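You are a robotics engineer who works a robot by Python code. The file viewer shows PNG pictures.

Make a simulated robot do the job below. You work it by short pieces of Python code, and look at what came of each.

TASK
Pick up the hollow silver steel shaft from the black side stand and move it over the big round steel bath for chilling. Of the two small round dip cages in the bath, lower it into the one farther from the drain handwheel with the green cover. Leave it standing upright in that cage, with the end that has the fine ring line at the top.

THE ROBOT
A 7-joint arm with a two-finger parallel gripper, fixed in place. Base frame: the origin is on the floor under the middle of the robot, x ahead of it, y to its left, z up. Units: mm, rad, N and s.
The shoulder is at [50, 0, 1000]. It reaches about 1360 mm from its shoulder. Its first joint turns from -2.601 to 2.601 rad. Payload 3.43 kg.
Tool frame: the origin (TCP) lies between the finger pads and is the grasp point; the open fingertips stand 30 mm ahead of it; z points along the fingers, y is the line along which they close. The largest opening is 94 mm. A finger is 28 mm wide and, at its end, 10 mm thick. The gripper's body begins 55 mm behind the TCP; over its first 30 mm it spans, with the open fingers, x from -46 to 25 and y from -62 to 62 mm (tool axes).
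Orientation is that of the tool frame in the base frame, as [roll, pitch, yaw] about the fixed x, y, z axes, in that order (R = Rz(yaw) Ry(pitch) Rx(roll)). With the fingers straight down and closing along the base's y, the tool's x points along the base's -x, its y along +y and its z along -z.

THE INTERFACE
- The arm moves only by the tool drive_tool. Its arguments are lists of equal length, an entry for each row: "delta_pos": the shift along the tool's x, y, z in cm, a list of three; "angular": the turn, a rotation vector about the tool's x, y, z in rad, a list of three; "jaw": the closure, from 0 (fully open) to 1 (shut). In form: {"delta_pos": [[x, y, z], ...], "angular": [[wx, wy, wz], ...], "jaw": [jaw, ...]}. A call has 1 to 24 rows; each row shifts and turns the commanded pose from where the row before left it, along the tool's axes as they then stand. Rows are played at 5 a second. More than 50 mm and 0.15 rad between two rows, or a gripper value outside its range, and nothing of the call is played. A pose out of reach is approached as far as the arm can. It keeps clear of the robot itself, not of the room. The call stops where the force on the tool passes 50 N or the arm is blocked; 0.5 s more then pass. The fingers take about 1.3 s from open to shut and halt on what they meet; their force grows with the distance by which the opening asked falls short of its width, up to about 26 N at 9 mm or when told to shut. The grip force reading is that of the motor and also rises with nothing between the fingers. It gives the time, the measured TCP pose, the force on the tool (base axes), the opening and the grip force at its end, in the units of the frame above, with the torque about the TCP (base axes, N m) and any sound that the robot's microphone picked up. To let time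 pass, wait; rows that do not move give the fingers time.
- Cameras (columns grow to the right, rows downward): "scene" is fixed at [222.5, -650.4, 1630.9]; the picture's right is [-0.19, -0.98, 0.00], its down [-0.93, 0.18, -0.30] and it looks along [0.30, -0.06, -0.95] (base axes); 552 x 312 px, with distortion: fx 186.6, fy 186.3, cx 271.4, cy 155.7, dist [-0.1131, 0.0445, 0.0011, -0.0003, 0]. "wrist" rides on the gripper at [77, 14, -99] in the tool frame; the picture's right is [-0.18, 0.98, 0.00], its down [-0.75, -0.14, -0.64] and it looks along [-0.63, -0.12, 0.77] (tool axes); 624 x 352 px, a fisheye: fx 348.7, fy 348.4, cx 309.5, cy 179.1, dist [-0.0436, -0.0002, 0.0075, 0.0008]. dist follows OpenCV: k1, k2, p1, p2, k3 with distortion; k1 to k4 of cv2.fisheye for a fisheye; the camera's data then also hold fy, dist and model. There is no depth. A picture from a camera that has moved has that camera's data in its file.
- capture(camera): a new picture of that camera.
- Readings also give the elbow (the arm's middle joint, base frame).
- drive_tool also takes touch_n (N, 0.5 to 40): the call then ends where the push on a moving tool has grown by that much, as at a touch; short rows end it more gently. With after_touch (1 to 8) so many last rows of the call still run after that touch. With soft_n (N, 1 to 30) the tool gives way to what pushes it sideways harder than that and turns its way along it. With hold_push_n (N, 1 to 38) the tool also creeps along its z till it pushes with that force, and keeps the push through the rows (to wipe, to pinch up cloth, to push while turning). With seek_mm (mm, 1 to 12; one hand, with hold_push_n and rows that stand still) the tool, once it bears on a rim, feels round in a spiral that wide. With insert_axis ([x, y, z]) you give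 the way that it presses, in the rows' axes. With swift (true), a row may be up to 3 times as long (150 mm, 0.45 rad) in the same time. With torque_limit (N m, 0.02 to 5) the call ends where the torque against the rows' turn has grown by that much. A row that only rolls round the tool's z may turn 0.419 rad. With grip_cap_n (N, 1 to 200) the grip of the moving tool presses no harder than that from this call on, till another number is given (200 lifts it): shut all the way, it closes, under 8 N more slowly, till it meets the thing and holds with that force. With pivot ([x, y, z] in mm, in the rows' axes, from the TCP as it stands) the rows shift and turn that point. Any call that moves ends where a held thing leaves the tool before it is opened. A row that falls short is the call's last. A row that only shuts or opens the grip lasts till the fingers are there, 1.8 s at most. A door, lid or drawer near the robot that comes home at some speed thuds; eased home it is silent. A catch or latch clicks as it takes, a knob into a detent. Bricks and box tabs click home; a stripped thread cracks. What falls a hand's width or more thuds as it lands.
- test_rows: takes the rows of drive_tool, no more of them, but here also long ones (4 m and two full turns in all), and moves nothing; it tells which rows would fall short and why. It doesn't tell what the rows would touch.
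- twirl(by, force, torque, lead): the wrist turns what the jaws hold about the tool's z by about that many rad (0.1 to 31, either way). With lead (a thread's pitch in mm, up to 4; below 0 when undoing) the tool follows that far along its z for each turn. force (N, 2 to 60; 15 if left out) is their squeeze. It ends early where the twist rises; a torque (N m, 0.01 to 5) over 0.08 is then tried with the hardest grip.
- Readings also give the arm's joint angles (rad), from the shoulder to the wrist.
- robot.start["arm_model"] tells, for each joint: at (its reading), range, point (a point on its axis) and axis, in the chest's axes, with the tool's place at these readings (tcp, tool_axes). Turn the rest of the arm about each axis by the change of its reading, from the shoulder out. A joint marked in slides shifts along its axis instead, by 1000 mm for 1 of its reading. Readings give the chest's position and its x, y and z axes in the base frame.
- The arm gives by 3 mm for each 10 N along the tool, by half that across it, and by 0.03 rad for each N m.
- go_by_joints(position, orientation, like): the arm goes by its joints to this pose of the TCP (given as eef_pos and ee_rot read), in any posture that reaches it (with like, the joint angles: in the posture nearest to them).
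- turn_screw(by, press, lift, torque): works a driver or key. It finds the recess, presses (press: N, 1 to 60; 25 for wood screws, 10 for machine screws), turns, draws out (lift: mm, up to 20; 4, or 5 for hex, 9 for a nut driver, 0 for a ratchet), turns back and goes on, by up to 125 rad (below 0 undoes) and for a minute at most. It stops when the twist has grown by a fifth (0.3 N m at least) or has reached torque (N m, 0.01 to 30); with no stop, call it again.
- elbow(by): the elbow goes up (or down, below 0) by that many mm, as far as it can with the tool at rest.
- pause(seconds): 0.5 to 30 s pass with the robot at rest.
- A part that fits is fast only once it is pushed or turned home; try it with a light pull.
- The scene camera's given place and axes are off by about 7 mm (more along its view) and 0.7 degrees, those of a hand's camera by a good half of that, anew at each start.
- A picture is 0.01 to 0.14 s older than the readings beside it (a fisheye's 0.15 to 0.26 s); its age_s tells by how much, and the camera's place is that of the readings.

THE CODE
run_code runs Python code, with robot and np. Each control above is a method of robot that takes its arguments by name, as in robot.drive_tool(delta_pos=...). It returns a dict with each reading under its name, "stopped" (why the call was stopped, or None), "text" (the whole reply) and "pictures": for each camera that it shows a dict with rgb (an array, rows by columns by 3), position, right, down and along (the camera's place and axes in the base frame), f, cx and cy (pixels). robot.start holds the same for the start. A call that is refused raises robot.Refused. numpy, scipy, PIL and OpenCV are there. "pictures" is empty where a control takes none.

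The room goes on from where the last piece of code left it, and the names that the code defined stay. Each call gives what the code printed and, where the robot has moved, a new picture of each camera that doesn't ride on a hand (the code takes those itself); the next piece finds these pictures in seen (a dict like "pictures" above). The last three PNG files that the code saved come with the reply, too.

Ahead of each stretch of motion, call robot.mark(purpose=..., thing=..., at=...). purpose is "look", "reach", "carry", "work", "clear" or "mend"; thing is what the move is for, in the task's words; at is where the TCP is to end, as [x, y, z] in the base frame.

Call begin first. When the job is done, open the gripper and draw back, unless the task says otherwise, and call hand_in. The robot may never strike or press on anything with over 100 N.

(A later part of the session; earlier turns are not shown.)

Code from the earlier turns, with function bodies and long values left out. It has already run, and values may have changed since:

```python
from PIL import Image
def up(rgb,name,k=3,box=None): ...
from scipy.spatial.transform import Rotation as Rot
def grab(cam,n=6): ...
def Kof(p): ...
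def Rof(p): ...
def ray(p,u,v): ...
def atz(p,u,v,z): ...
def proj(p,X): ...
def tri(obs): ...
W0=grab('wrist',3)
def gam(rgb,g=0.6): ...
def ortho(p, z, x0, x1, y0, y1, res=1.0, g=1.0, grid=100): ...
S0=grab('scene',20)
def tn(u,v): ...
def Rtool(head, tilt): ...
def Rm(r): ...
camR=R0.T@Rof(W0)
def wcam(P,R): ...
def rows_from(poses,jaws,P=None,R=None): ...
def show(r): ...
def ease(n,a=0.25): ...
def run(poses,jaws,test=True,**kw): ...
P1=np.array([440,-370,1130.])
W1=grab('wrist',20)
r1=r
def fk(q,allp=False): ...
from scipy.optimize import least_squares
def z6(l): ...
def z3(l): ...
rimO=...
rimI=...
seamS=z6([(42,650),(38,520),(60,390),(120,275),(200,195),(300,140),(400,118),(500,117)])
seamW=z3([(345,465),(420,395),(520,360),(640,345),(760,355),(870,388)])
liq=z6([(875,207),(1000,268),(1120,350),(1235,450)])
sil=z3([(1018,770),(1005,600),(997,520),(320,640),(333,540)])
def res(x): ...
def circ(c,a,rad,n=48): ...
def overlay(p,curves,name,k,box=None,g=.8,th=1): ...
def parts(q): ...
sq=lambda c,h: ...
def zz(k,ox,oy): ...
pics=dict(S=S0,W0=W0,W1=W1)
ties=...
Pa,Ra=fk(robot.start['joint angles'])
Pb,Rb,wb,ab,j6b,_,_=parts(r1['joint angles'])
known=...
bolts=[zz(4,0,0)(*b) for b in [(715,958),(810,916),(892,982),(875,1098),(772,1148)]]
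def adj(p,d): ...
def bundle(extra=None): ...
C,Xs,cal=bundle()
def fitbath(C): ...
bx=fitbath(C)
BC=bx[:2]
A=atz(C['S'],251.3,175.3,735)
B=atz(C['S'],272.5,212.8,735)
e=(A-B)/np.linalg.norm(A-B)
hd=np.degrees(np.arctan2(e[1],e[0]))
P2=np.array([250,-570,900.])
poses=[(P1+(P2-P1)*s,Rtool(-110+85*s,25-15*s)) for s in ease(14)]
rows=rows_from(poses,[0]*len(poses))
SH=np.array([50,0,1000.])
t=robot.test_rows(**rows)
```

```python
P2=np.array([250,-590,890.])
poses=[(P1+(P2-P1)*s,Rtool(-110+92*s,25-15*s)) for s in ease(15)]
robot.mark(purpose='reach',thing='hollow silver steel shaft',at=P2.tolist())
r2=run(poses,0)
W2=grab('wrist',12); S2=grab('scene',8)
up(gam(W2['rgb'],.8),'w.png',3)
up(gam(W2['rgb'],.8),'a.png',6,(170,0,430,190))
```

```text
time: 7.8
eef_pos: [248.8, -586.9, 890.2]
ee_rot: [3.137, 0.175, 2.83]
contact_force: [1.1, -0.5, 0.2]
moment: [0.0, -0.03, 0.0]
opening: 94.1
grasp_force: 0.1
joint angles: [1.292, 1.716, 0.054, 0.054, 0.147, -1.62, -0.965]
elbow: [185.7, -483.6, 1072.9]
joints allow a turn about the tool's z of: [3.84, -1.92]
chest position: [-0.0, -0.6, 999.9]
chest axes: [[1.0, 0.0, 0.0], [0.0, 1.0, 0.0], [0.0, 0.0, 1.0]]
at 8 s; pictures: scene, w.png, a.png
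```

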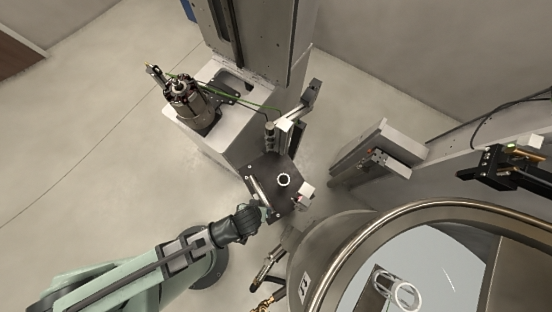

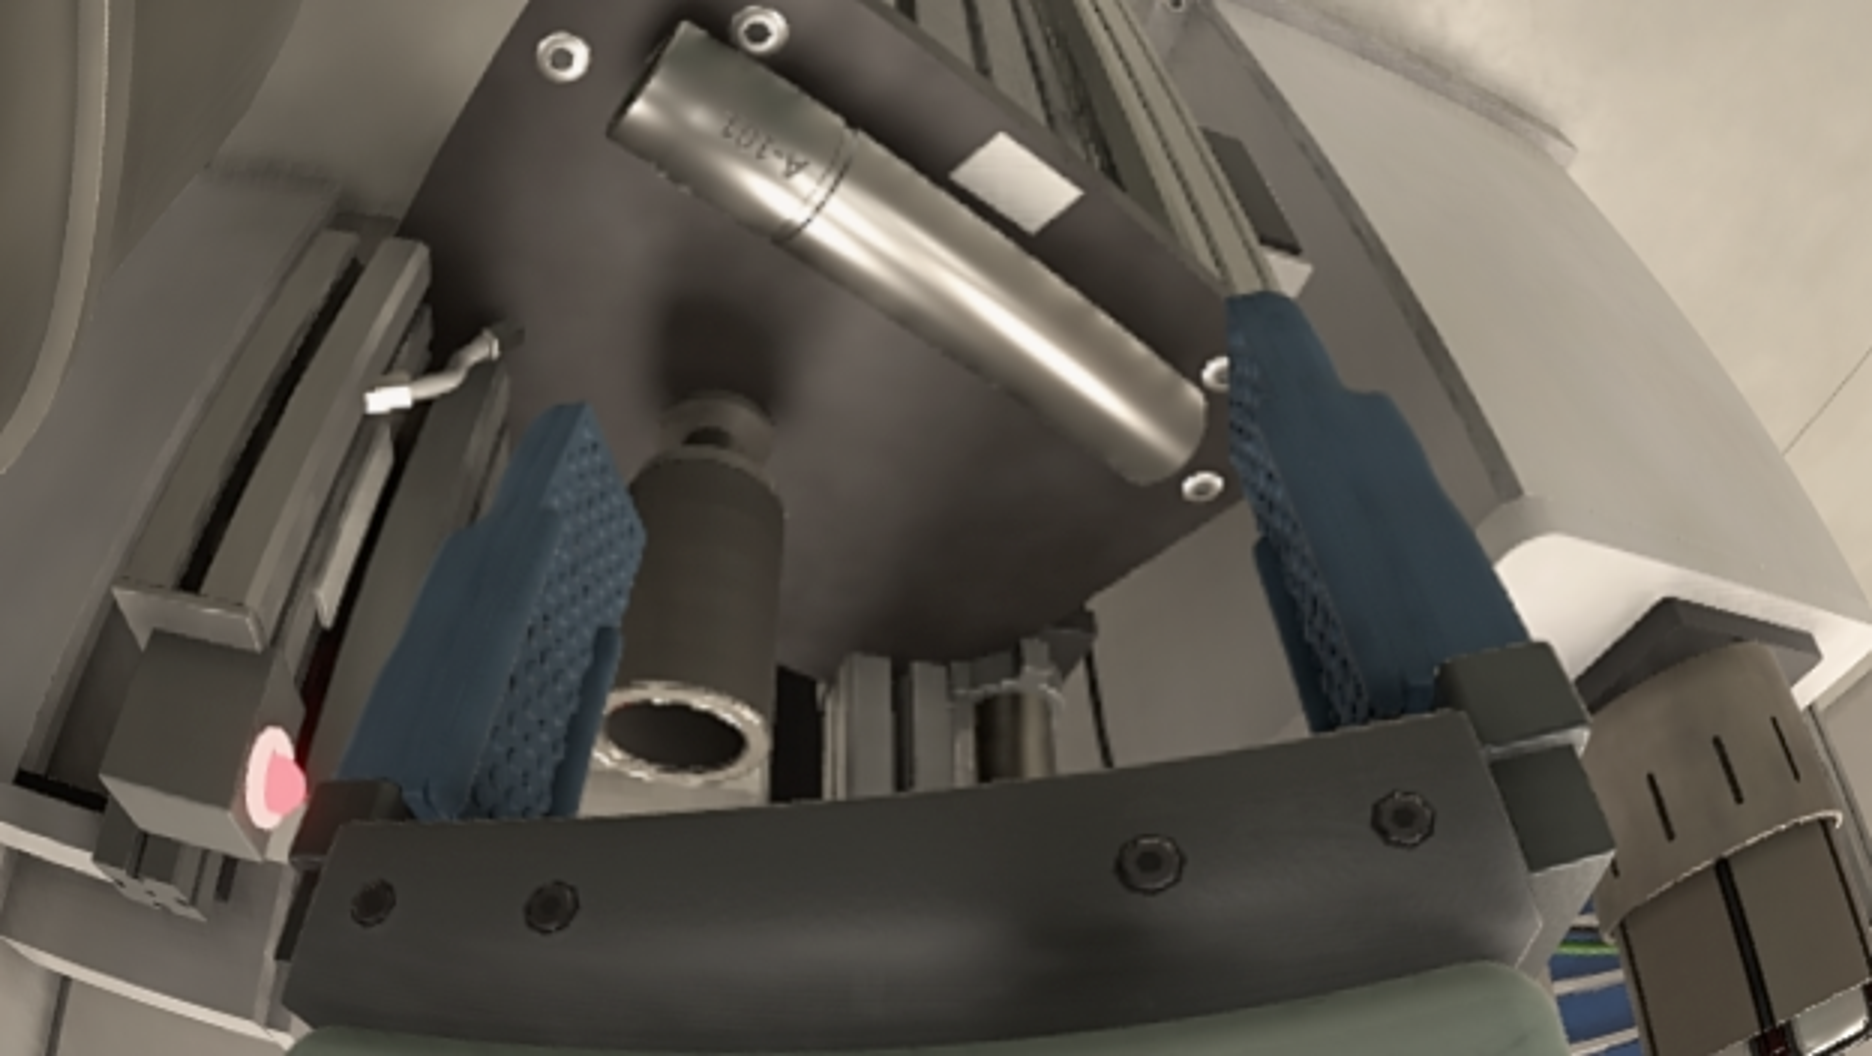

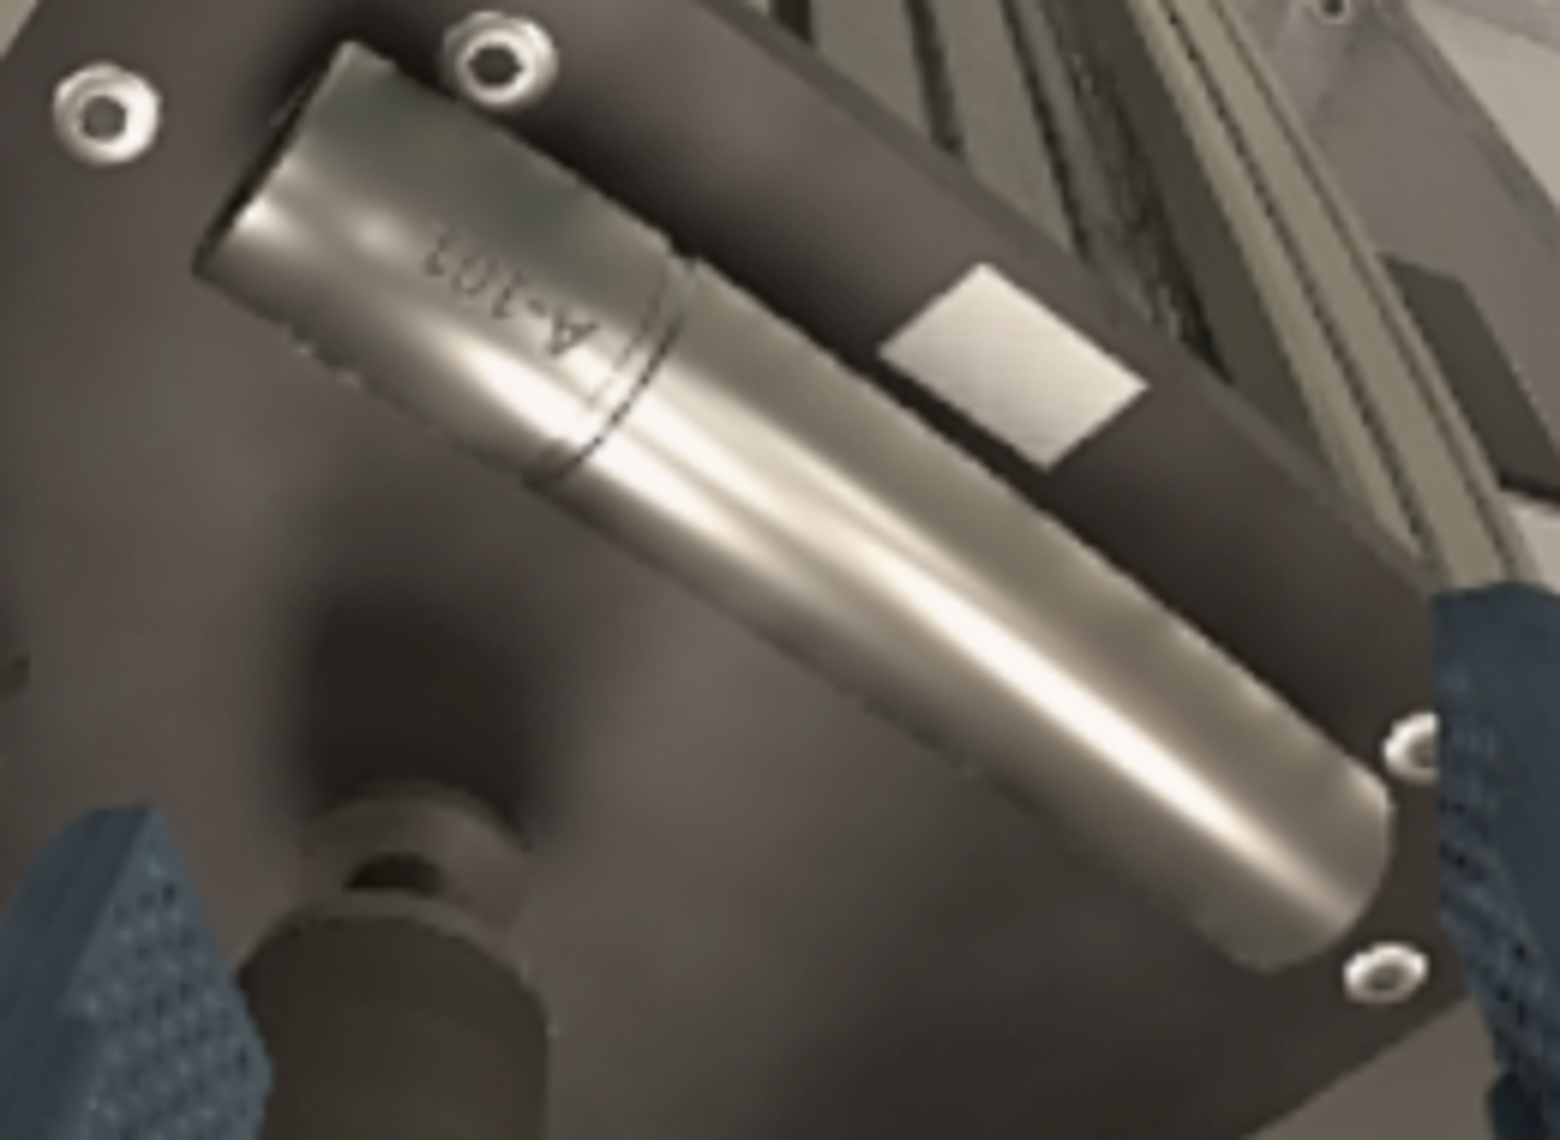

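```python
pics['W2']=W2
a6=zz(6,170,0);s12=zz(12,235,140);w12=zz(12,230,0)
ties['screwB1'].append(('W2',*a6(497,63)))
ties['block'].append(('W2',*a6(1014,367)))
ties['cup'].append(('W2',*zz(3,0,0)(678,733)))
ties['screwB2']=[('S',*s12(516,905)),('W2',*a6(105,115))]
ties['screwA2']=[('S',*s12(175,320)),('W2',*a6(1383,975))]
ties['screwA1']=[('S',*s12(140,451)),('W2',*a6(1430,749))]
for n,a,b in [('k1',(565,242),(984,262)),('k2',(683,319),(877,352)),('k3',(823,166),(1047,470)),('k4',(706,90),(1149,385))]:
    ties[n]=[('W1',*w12(*a)),('W2',*a6(*b))]
def extra(C,X):
    zs=np.array([X[k][2] for k in ('k1','k2','k3','k4','block')]); z2=np.array([X[k][2] for k in ('screwA1','screwA2','screwB1','screwB2')])
    return [(zs-zs.mean())/.5,(z2-z2.mean())/.7]
C,Xs,cal=bundle(extra)
up_=[a6(*p) for p in [(760,302),(900,403),(1040,507),(1180,617),(1320,733)]]
lo_=[a6(*p) for p in [(560,505),(700,597),(850,692),(970,770),(1200,930)]]
up1=[w12(*p) for p in [(560,503),(700,342),(850,195),(1000,57)]]
lo1=[w12(*p) for p in [(1120,332),(1260,212),(1400,92)]]
def lined(p,uv,c,e):
    d=ray(p,*uv);n=np.cross(d,e);n/=np.linalg.norm(n);return abs(n@(c-p['position']))
def res(x):
    e=np.array([np.cos(x[2]),np.sin(x[2]),0]);c=np.array([325,x[0],x[1]])
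    return [lined(C['W2'],uv,c,e)-x[3] for uv in up_+lo_]+[(lined(C['W1'],uv,c,e)-x[3])*.6 for uv in up1+lo1]
f=least_squares(res,[-612,735,.33,19]);print(f.x,np.degrees(f.x[2]),f.fun)
```

```text
cost 14.704674373535973 [ -0.104   4.742 -10.765   0.002  -0.007   0.001] [ 2.998  0.589 -6.344  0.005 -0.001  0.005]
cornerB [ 173.7 -619.3  706.2] [[-0.1, 0.2], [0.3, 0.0]]
screwB1 [ 235.7 -621.2  706.8] [[0.3, -0.1], [0.5, 0.1], [0.1, -0.4]]
block [ 317.5 -583.2  705.9] [[0.0, 0.1], [-0.1, 0.0], [0.0, 0.1]]
cup [ 355.  -721.6  830.4] [[-0.2, 0.2], [0.3, -0.2], [-0.2, 0.1]]
post2 [ 286.7 -801.4  881.4] [[0.1, -0.2], [-0.3, -0.0]]
cyl [ 559.6 -701.8  957.3] [[0.0, 0.2], [0.2, 0.0]]
pipe [-228.9 -564.8  461.5] [[0.3, -0.3], [-0.7, 0.0]]
s1 [ 908.6 -571.   735.8] [[-0.0, 0.1], [-0.0, 0.1]]
s2 [1047.3 -436.5  737. ] [[0.1, -0.1], [0.1, -0.1]]
screwB2 [ 210.4 -671.9  706.7] [[0.1, 0.0], [0.1, -0.0]]
screwA2 [ 475.5 -576.4  706.5] [[0.2, 0.2], [0.2, 0.2]]
screwA1 [ 422.3 -550.5  706.6] [[-0.3, 0.2], [-0.1, 0.2]]
k1 [ 298.9 -578.9  705.9] [[0.1, 0.2], [0.1, -0.0]]
k2 [ 305.  -600.   705.9] [[-0.1, -0.3], [-0.1, 0.1]]
k3 [ 336.7 -586.9  705.9] [[-0.1, -0.2], [-0.1, 0.0]]
k4 [ 330.  -566.4  705.9] [[-0.1, 0.1], [0.0, 0.1]]
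[array([ 0. , -1.1]), array([-0. , -1.1]), array([-1.7,  0.9]), array([-1.3, -0.1]), array([ 1.1, -0.4])]
[-609.135  730.421    0.346   19.42 ] 19.847179140727484 [-0.088 -0.018  0.143  0.049 -0.315 -0.064  0.217 -0.159 -0.425 -0.104
 -0.78   0.494  0.49   0.177  0.162  0.351  0.381]
at 8 s; pictures: none, as the robot has not moved
```

```python
def shaftcurves(p,A,B,rad):
    e=(A-B)/np.linalg.norm(A-B);v=p['position']-B;v-=e*(v@e);D=np.linalg.norm(v);v/=D;n=np.cross(e,v);s=rad/D;c=np.sqrt(1-s*s)
    t=np.linspace(0,1,30)[:,None]
    return [circ(A,e,rad),circ(B,e,rad)]+[B+(A-B)*t+rad*(v*s+sg*n*c) for sg in(1,-1)]
def res2(x): return res([x[0],706+x[2],x[1],x[2]])
f2=least_squares(res2,[-612,.33,19]);print(f2.x,np.degrees(f2.x[1]),f2.fun)
e=np.array([np.cos(f2.x[1]),np.sin(f2.x[1]),0]);c0=np.array([325,f2.x[0],706+f2.x[2]]);rad=f2.x[2]
tB=((atz(C['W2'],*a6(350,40),c0[2])+atz(C['W2'],*a6(193,268),c0[2]))/2-c0)@e
tA=(atz(C['W2'],*a6(1355,918),c0[2]+rad)-c0)@e
tG=(atz(C['W2'],*a6(632,385),c0[2]+rad)-c0)@e
A=c0+e*tA;B=c0+e*tB;print(A,B,tA-tB,tG-tB)
overlay(C['W2'],shaftcurves(C['W2'],A,B,rad),'a.png',6,(170,0,430,190),.6)
overlay(C['W1'],shaftcurves(C['W1'],A,B,rad),'b.png',10,(230,0,370,90),.5)
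Rt=Rof(W2)@camR.T;Pt=W2['position']-Rt@np.array([77,14,-99.]);print(Pt,fk(r2['joint angles'])[0])
fing=lambda y:np.array([Pt+Rt@np.array(v) for v in [[14,y,-55],[14,y,-20],[14,y,0],[-14,y,0],[14,y,0],[14,y,30],[-14,y,30],[-14,y,0],[-14,y,-55]]])
overlay(W2,[fing(47),fing(-47)],'c1.png',3,(90,70,550,300),.7)
overlay(C['W2'],[fing(47),fing(-47)],'c2.png',3,(90,70,550,300),.7)
Image.fromarray(np.vstack([np.array(Image.open(n)) for n in('c1.png','c2.png')])).save('c.png')
Image.open('a.png').save('a.png');Image.open('b.png').save('b.png')
```

```text
[-611.635    0.347   19.749] 19.85406445141344 [ 0.031  0.099  0.26   0.161 -0.213 -0.109  0.179 -0.201 -0.47  -0.136
 -1.044  0.24   0.234 -0.085  0.259  0.451  0.484]
[ 416.91  -578.448  725.749] [ 224.844 -647.801  725.749] 204.2042885984316 54.270632379884596
[ 248.369 -586.425  890.152] [ 248.925 -589.233  890.947]
at 8 s; pictures: c.png, a.png, b.png
```

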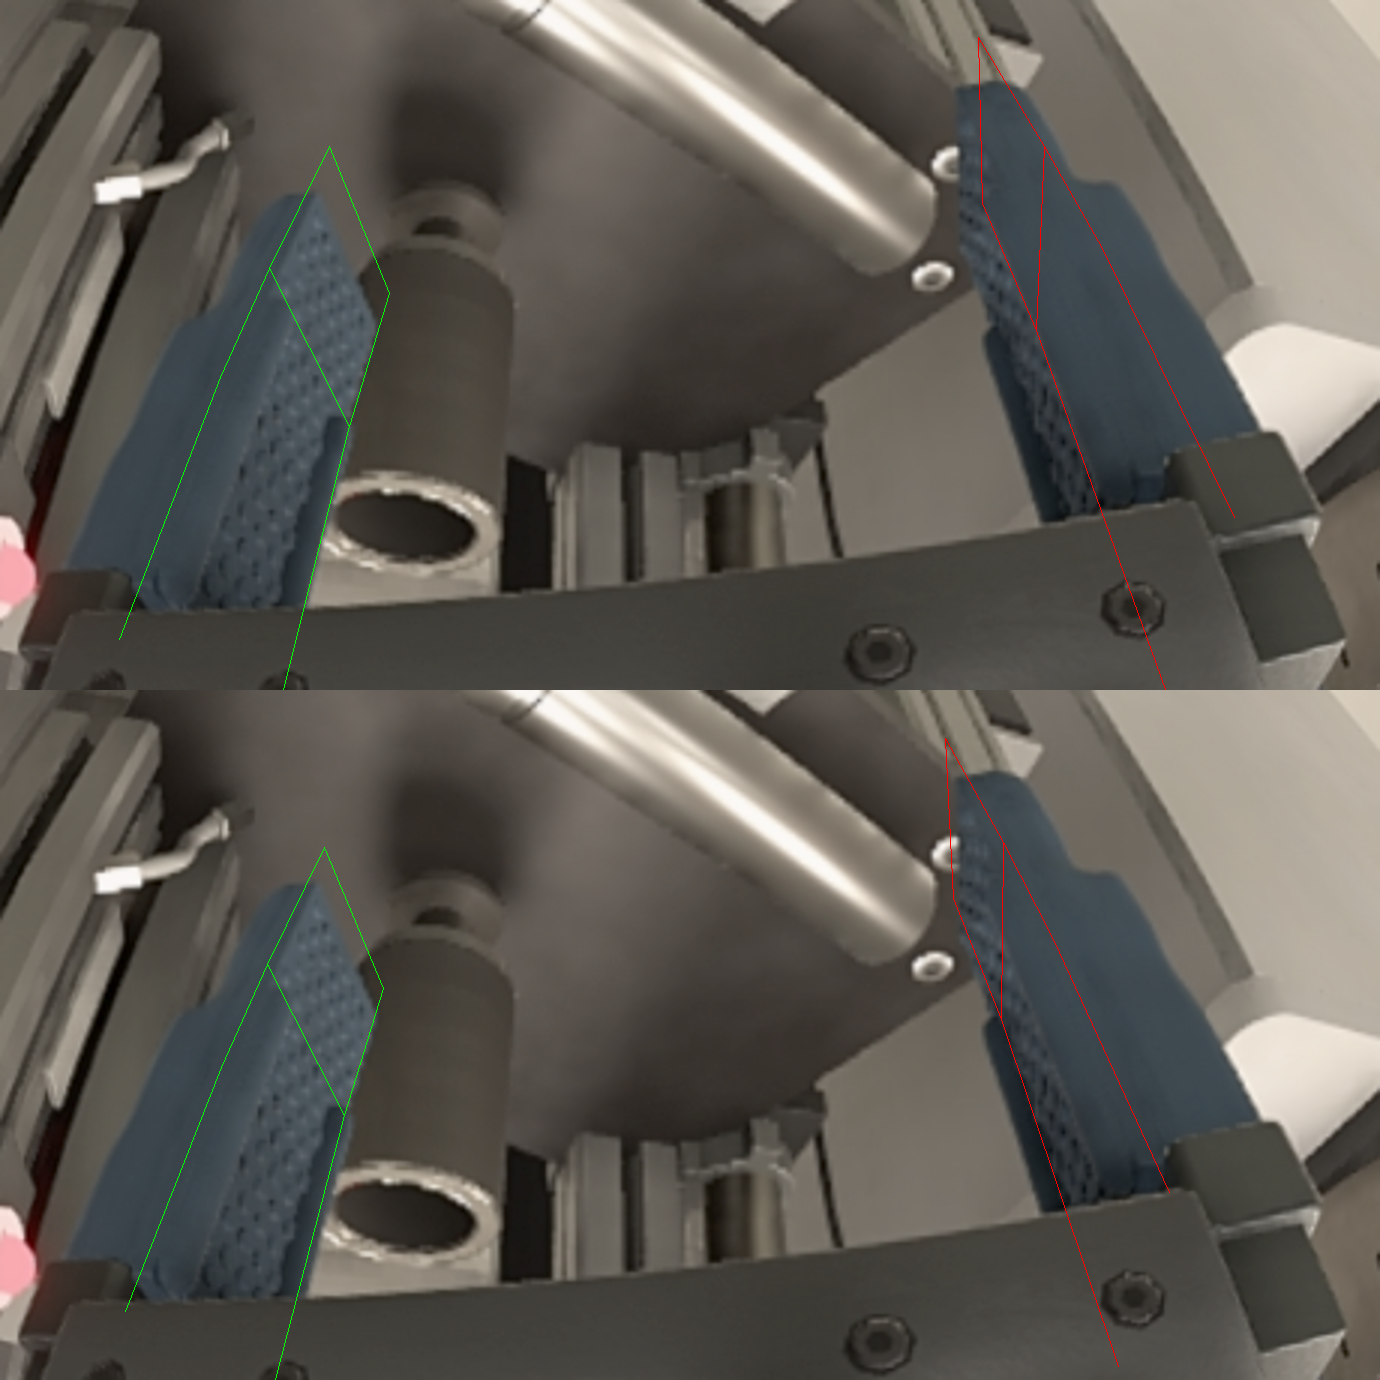

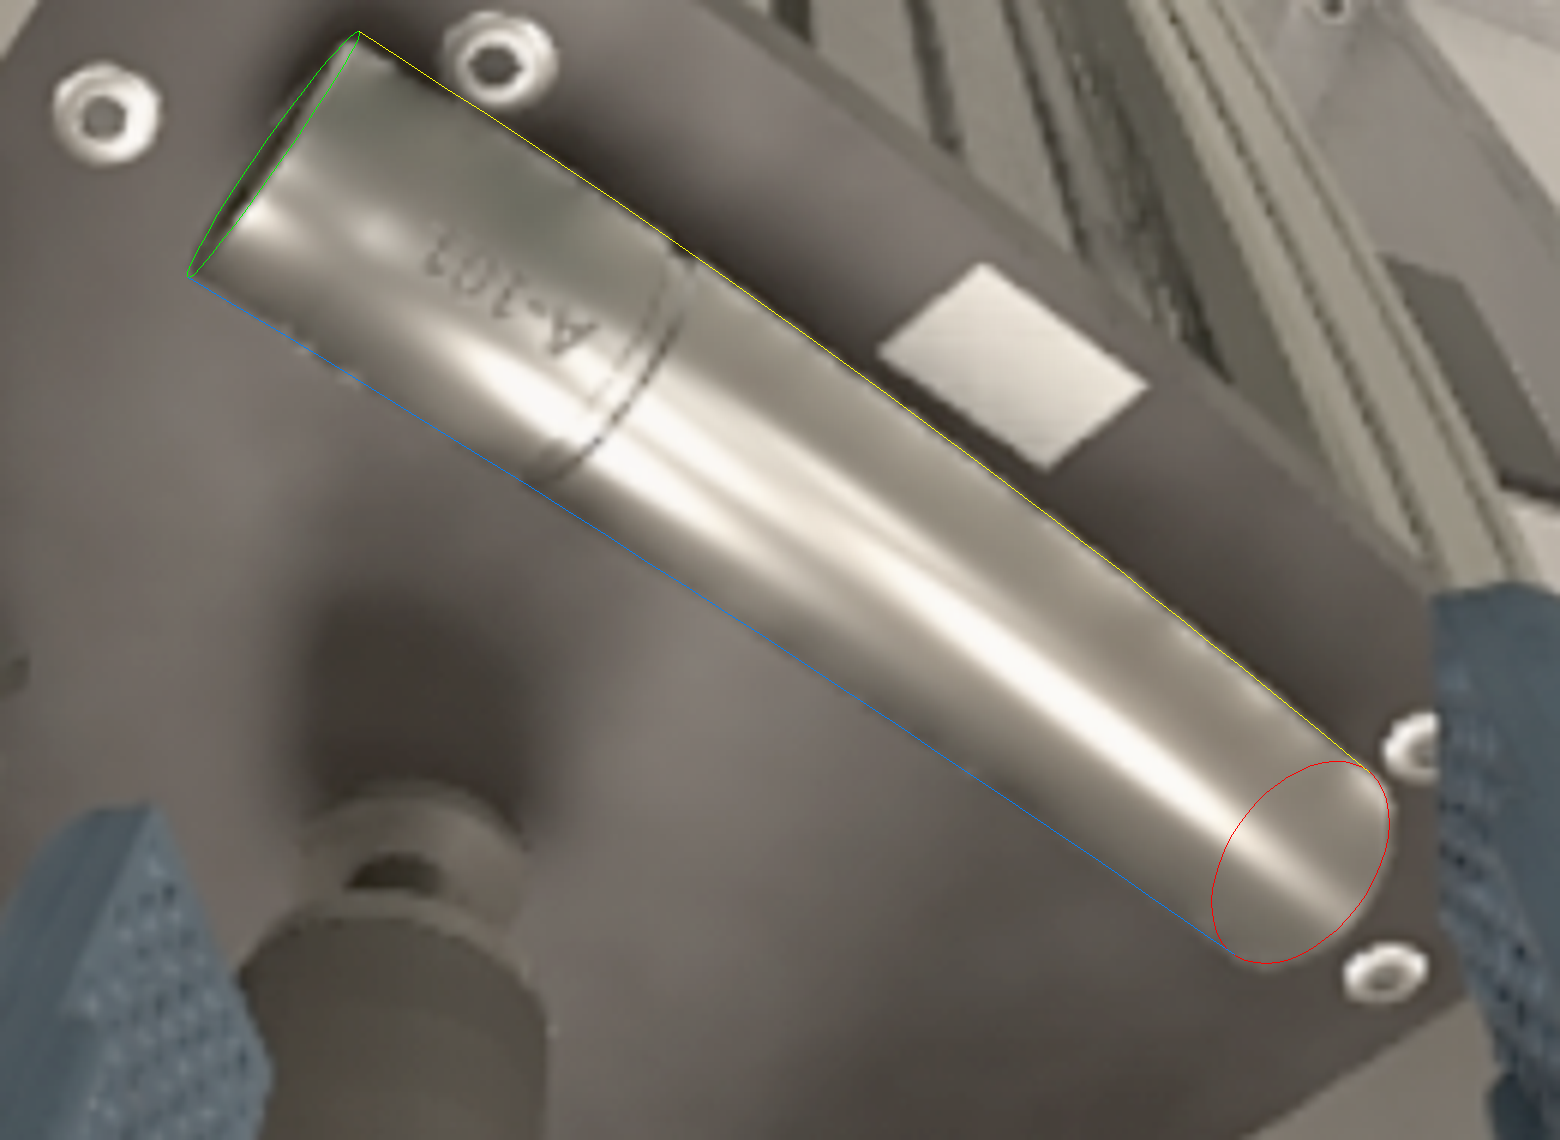

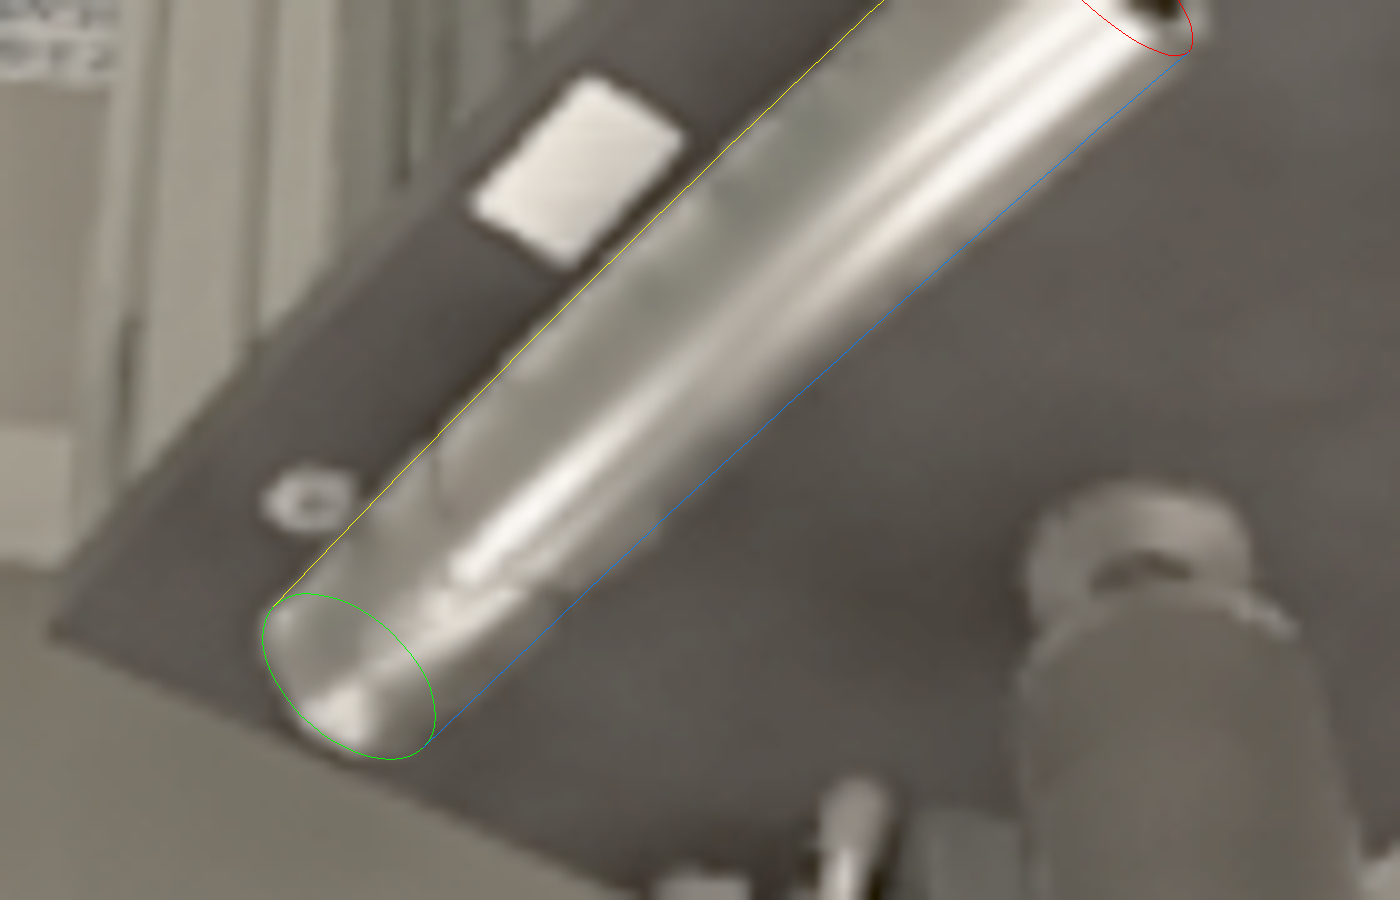

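```python
hd=np.degrees(np.arctan2(e[1],e[0]))
G=B+e*31;G[2]=739.5
P3=G+[0,0,28]
ss=ease(10,.3)
def lead(s): return 1-(1-s)**1.25
poses=[(np.r_[(P2+(P3-P2)*(1-(1-s)**2))[:2],P2[2]+(P3[2]-P2[2])*s],Rtool(-18+(hd+18)*lead(s),10+35*lead(s))) for s in ss]
jaws=0.22*ss
rows=rows_from(poses,jaws)
print(G,np.linalg.norm(rows['delta_pos'],axis=1).max(),np.linalg.norm(rows['angular'],axis=1).max())
t=robot.test_rows(**rows); print(t['text'])
assert 'every row' in t['text']
robot.mark(purpose='reach',thing='hollow silver steel shaft',at=G.tolist())
r3=run(poses,jaws)
W3=grab('wrist',6); S3=grab('scene',6)
c3=adj(W3,cal[6:])
overlay(c3,shaftcurves(c3,A,B,rad),'w.png',3)
up(S3['rgb'],'s.png',7,(200,140,400,290))
```

```text
[ 254.001 -637.272  739.5  ] 1.9999721240286288 0.14763690978856814
every row is in reach
time: 10.3
eef_pos: [251.4, -634.8, 768.7]
ee_rot: [3.14, 0.782, -2.795]
contact_force: [0.8, -0.3, 0.0]
moment: [-0.01, 0.02, 0.03]
opening: 74.8
grasp_force: 0.0
joint angles: [1.47, 1.442, 0.096, 0.096, 0.756, -1.649, -1.836]
elbow: [111.2, -585.3, 924.8]
joints allow a turn about the tool's z of: [4.712, -1.047]
chest position: [-0.0, -0.6, 999.9]
chest axes: [[1.0, 0.0, 0.0], [0.0, 1.0, 0.0], [0.0, 0.0, 1.0]]
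at 10 s; pictures: scene, w.png, s.png
```

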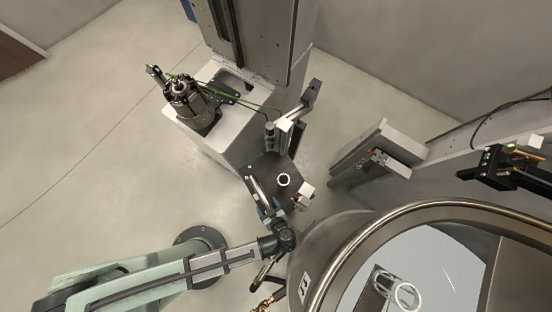

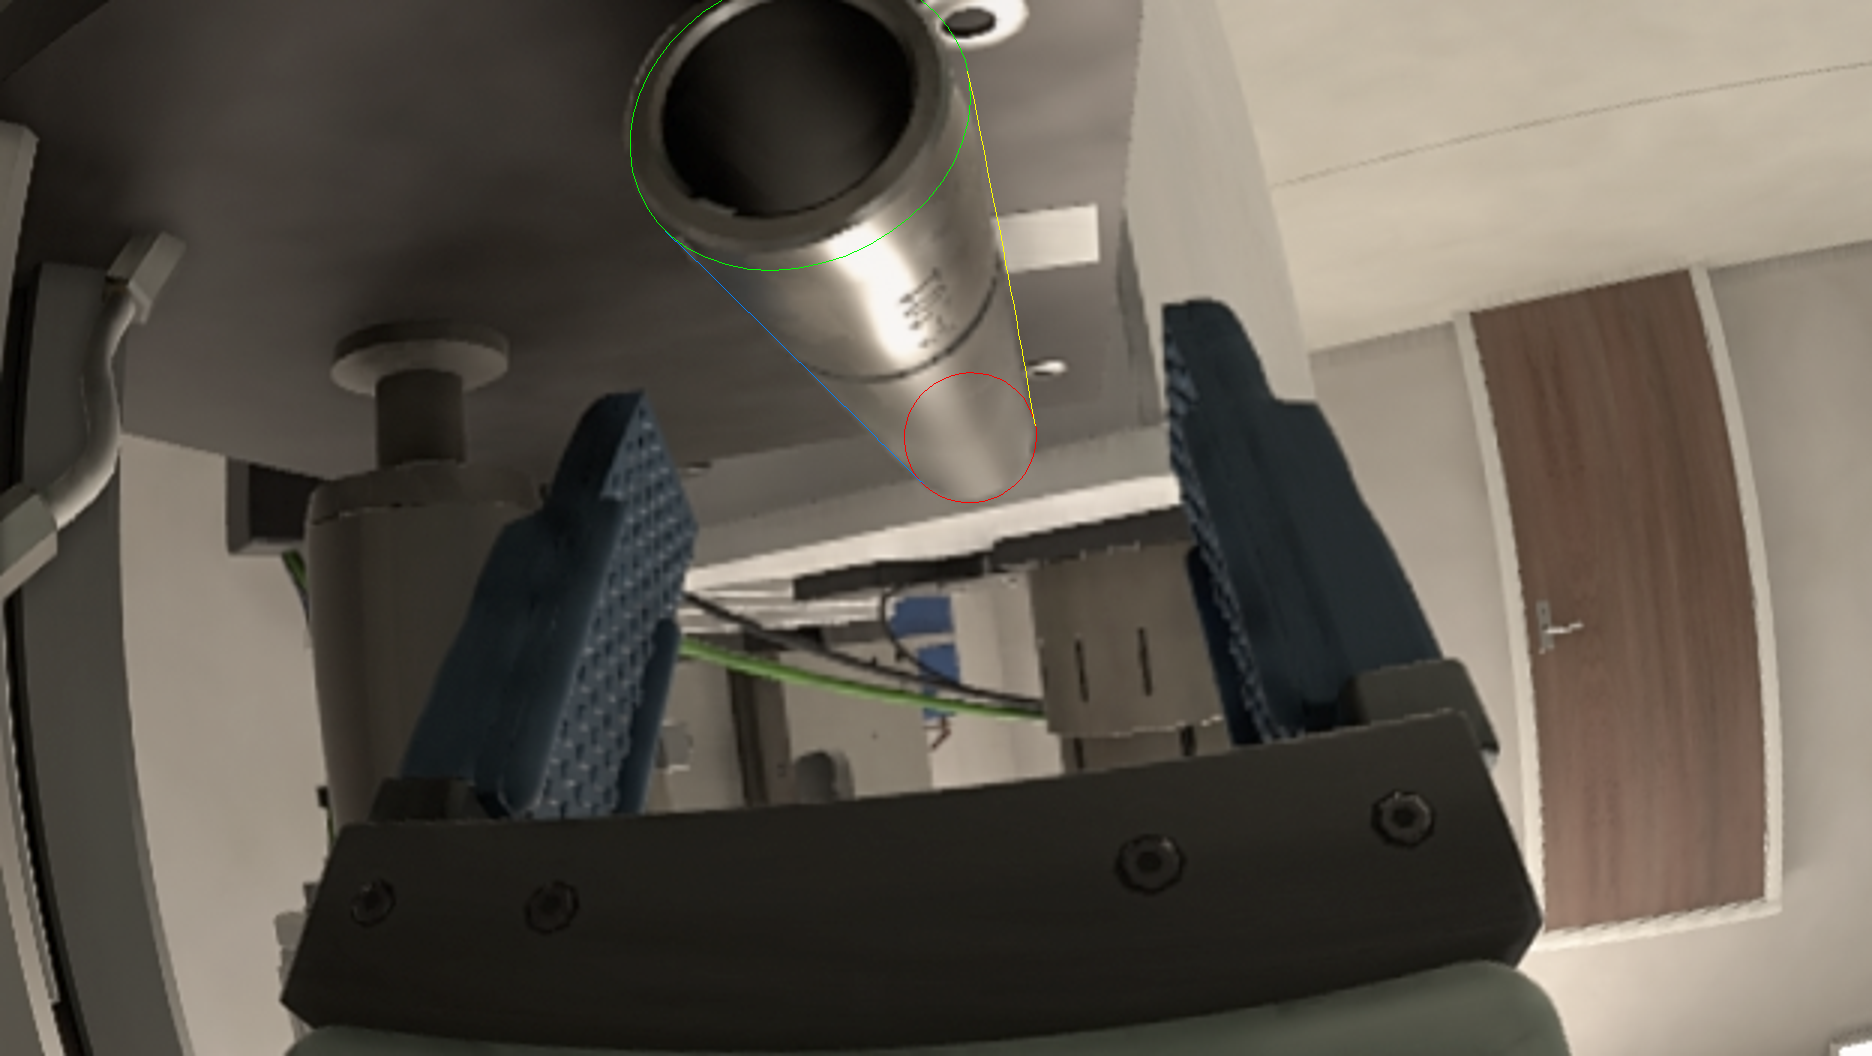

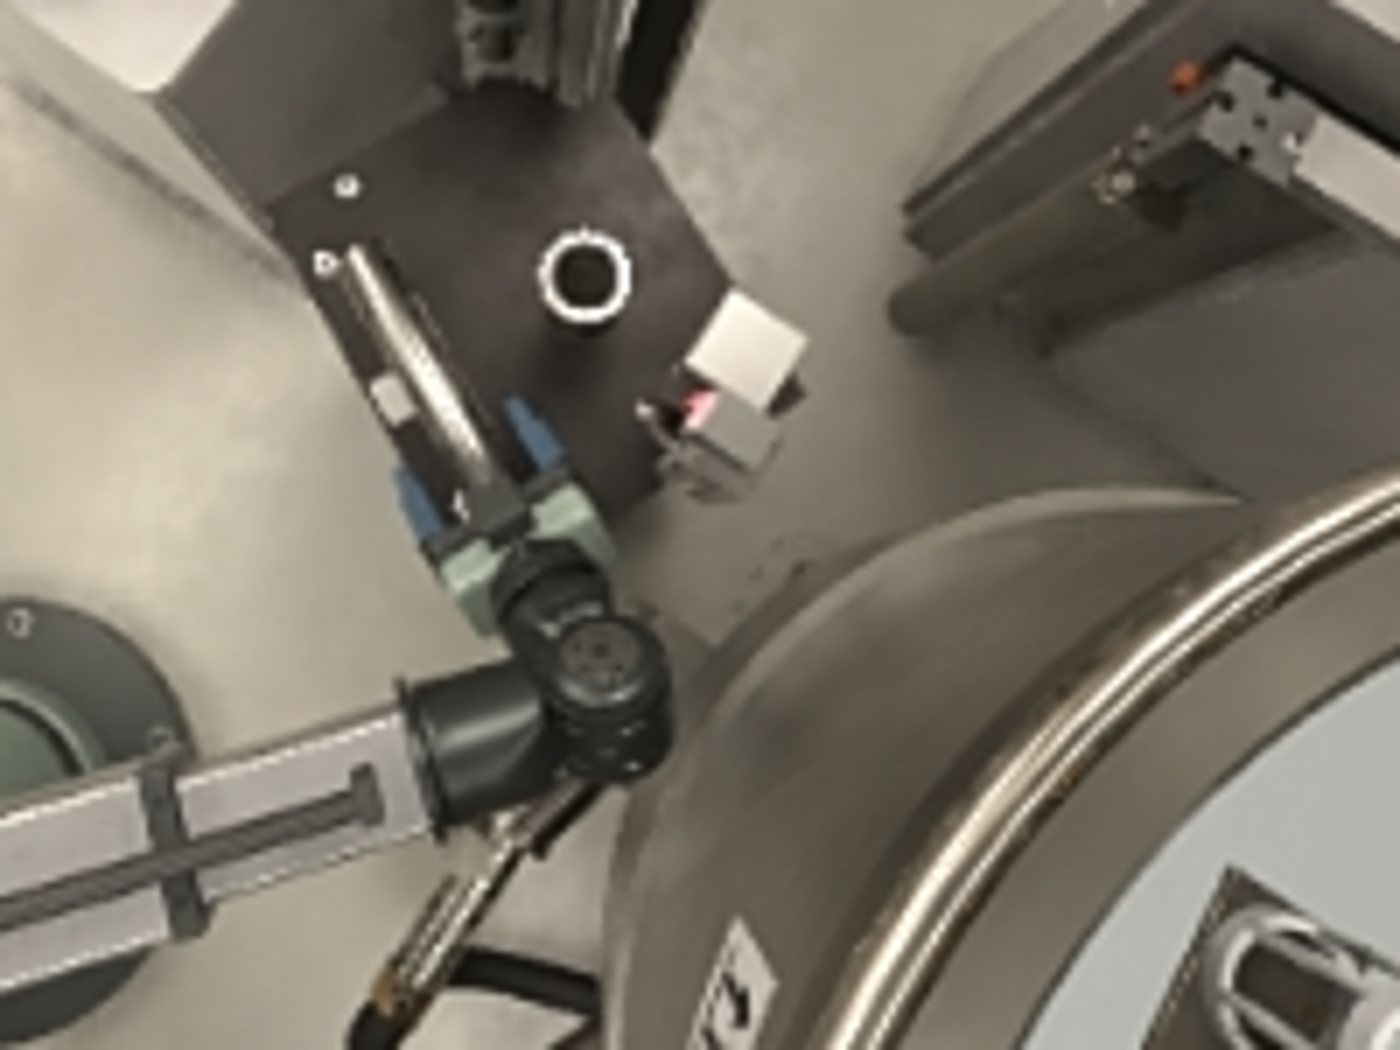

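```python
def toolof(W):
    R=Rof(W)@camR.T; return W['position']-R@np.array([77,14,-99.]),R
Pt,Rt=toolof(W3); off=(Pt+np.array(r3['eef_pos']))/2-P3; print(Pt,off)
nrm=np.array([-e[1],e[0],0])
Gc=G-nrm*(off@nrm)*0.8-np.array([0,0,off[2]])-e*(off@e); print(Gc)
RG=Rtool(hd,45)
poses=[(np.r_[(P3+(Gc-P3)*min(1,s*2))[:2],P3[2]+(Gc[2]-P3[2])*s],RG) for s in np.linspace(1/6,1,6)]
r=run(poses,0.22,touch_n=6)
if not r['stopped']:
    r4=run([(Gc,RG)],1.0)
W4=grab('wrist',4);c4=adj(W4,cal[6:])
overlay(c4,shaftcurves(c4,A,B,rad),'w.png',3)
```

```text
[ 251.878 -634.977  768.673] [-2.362  2.384  1.187]
[ 256.157 -639.083  738.313]
time: 12.0
eef_pos: [254.0, -636.4, 739.6]
ee_rot: [3.14, 0.785, -2.799]
contact_force: [0.3, -0.5, -1.0]
moment: [-0.04, -0.04, -0.03]
opening: 74.8
grasp_force: 0.1
joint angles: [1.466, 1.4, 0.099, 0.099, 0.757, -1.614, -1.861]
elbow: [111.8, -588.1, 900.8]
joints allow a turn about the tool's z of: [4.712, -1.047]
chest position: [-0.0, -0.6, 999.9]
chest axes: [[1.0, 0.0, 0.0], [0.0, 1.0, 0.0], [0.0, 0.0, 1.0]]
time: 13.2
eef_pos: [254.0, -636.7, 739.8]
ee_rot: [-3.14, 0.783, -2.798]
contact_force: [0.4, -0.1, 0.4]
mean force: [0.4, -0.37, 0.34]
moment: [0.03, 0.02, 0.01]
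opening: 39.4
grasp_force: 25.8
joint angles: [1.466, 1.4, 0.099, 0.099, 0.757, -1.614, -1.861]
elbow: [111.8, -588.1, 900.8]
joints allow a turn about the tool's z of: [4.712, -1.047]
chest position: [-0.0, -0.6, 999.9]
chest axes: [[1.0, 0.0, 0.0], [0.0, 1.0, 0.0], [0.0, 0.0, 1.0]]
at 13 s; pictures: scene, w.png
```

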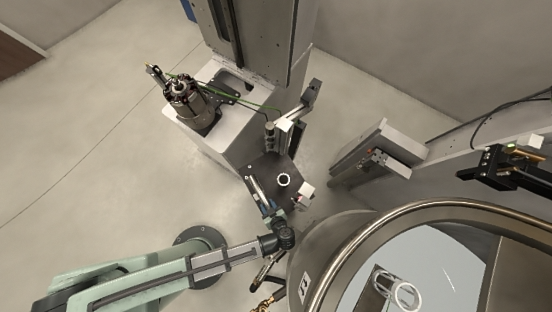

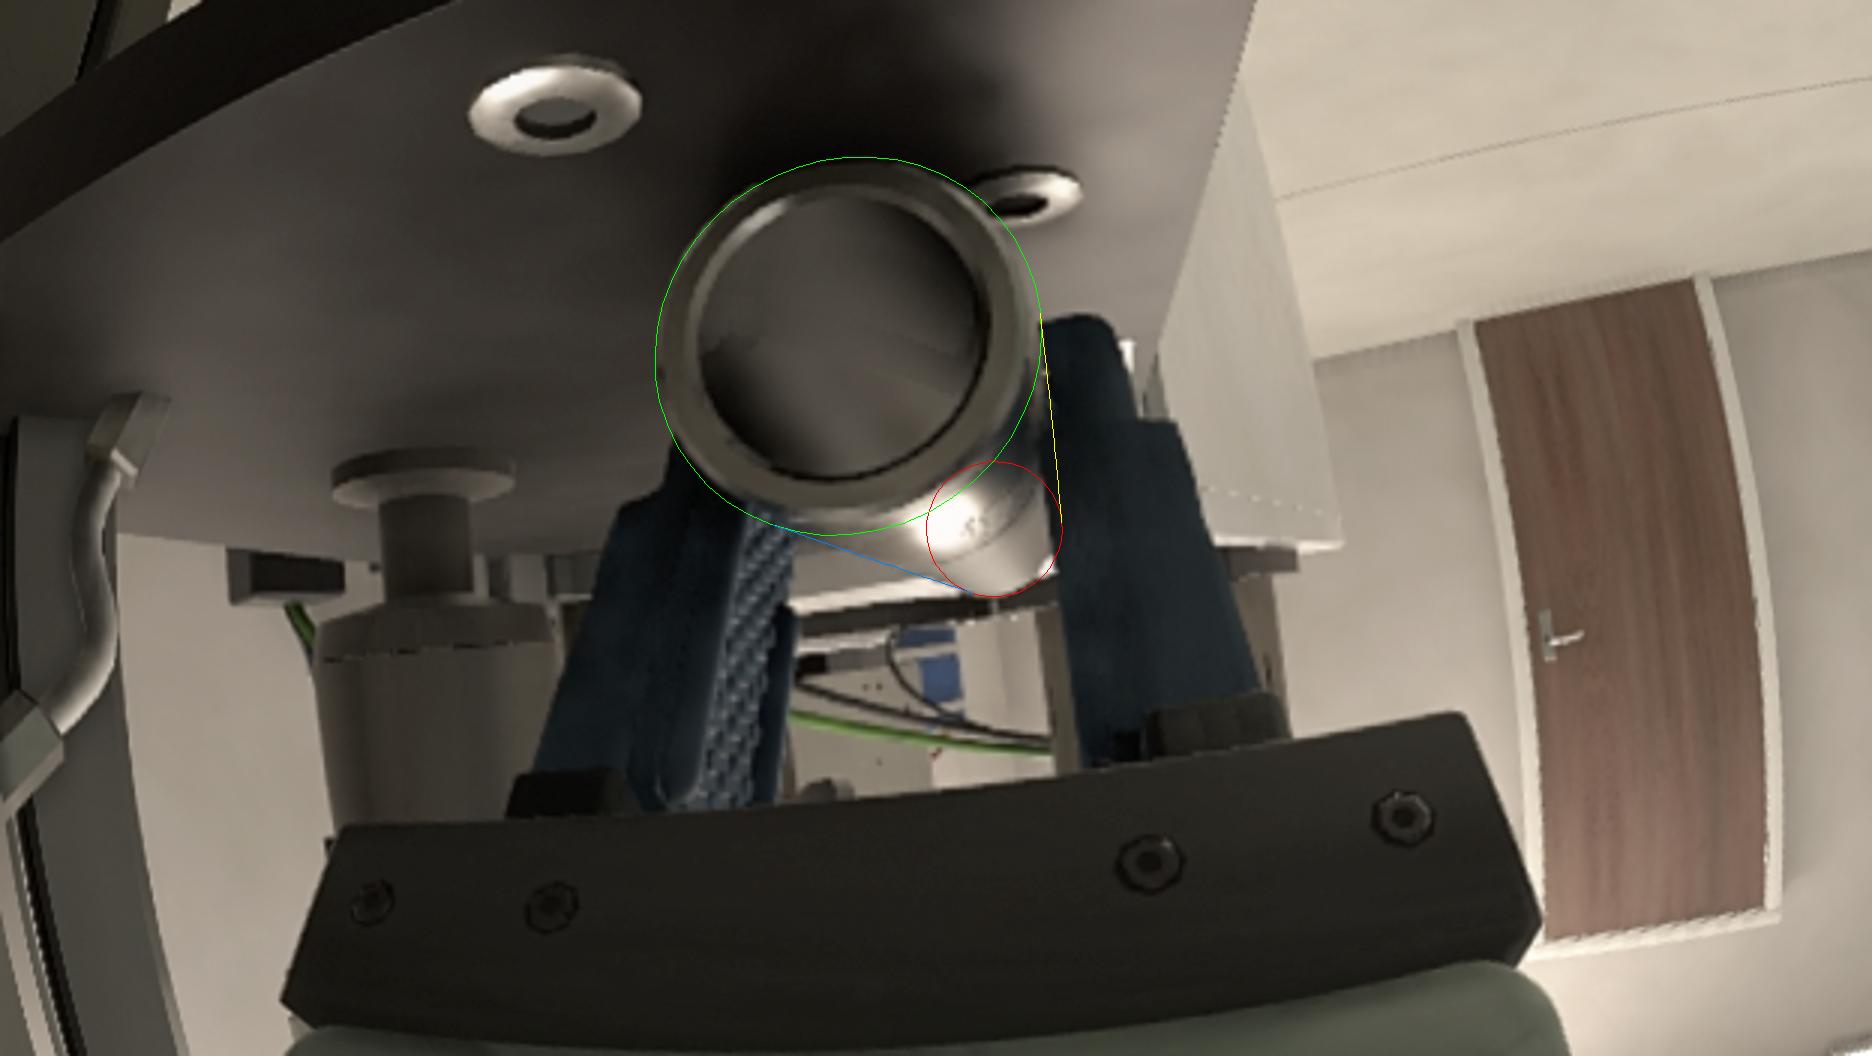

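```python
P4,R4=toolof(W4)
At=R4.T@(A-P4);Bt=R4.T@(B-P4);print(At,Bt)
piv=A+[0,0,-rad]+(Gc-P4)
poses=[]
for s in ease(18,.25):
    th=84*s
    Q=Rot.from_rotvec(nrm*np.radians(th)).as_matrix()
    gap=2*min(1,th/15)+16*max(0,(th-64)/20)**2
    poses.append((piv+Q@(Gc-piv)+[0,0,gap],Q@RG))
print(poses[-1][0],Rot.from_matrix(poses[-1][1].T@Rtool(hd,45-84)).magnitude())
rows=rows_from(poses,[1]*len(poses))
print(np.linalg.norm(rows['delta_pos'],axis=1).max(),np.linalg.norm(rows['angular'],axis=1).max())
t=robot.test_rows(**rows); print(t['text'])
assert 'every row' in t['text'] and poses[-1][0][2]>850
robot.mark(purpose='carry',thing='hollow silver steel shaft',at=poses[-1][0].tolist())
r5=run(poses,1.0)
W5=grab('wrist',4);c5=adj(W5,cal[6:]);P5,R5=toolof(W5)
overlay(c5,shaftcurves(c5,P5+R5@At,P5+R5@Bt,rad),'w.png',3)
```

```text
[-111.32     0.575  130.694] [ 33.28   -0.034 -13.486]
[ 431.8   -575.661  896.315] 5.1156792726885524e-17
1.9521903772719806 0.10815318971374725
every row is in reach
time: 17.3
eef_pos: [429.7, -573.5, 897.6]
ee_rot: [-3.141, -0.681, -2.796]
contact_force: [0.0, 0.4, -9.6]
moment: [0.02, -0.06, 0.04]
opening: 39.4
grasp_force: 26.0
joint angles: [0.817, 1.642, 0.115, 0.115, -0.653, -1.881, -1.292]
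elbow: [479.9, -455.9, 1042.8]
joints allow a turn about the tool's z of: [0.698, -1.571]
chest position: [0.2, -0.8, 999.9]
chest axes: [[1.0, 0.0, -0.0002], [0.0, 1.0, 0.0002], [0.0002, -0.0002, 1.0]]
at 17 s; pictures: scene, w.png
```

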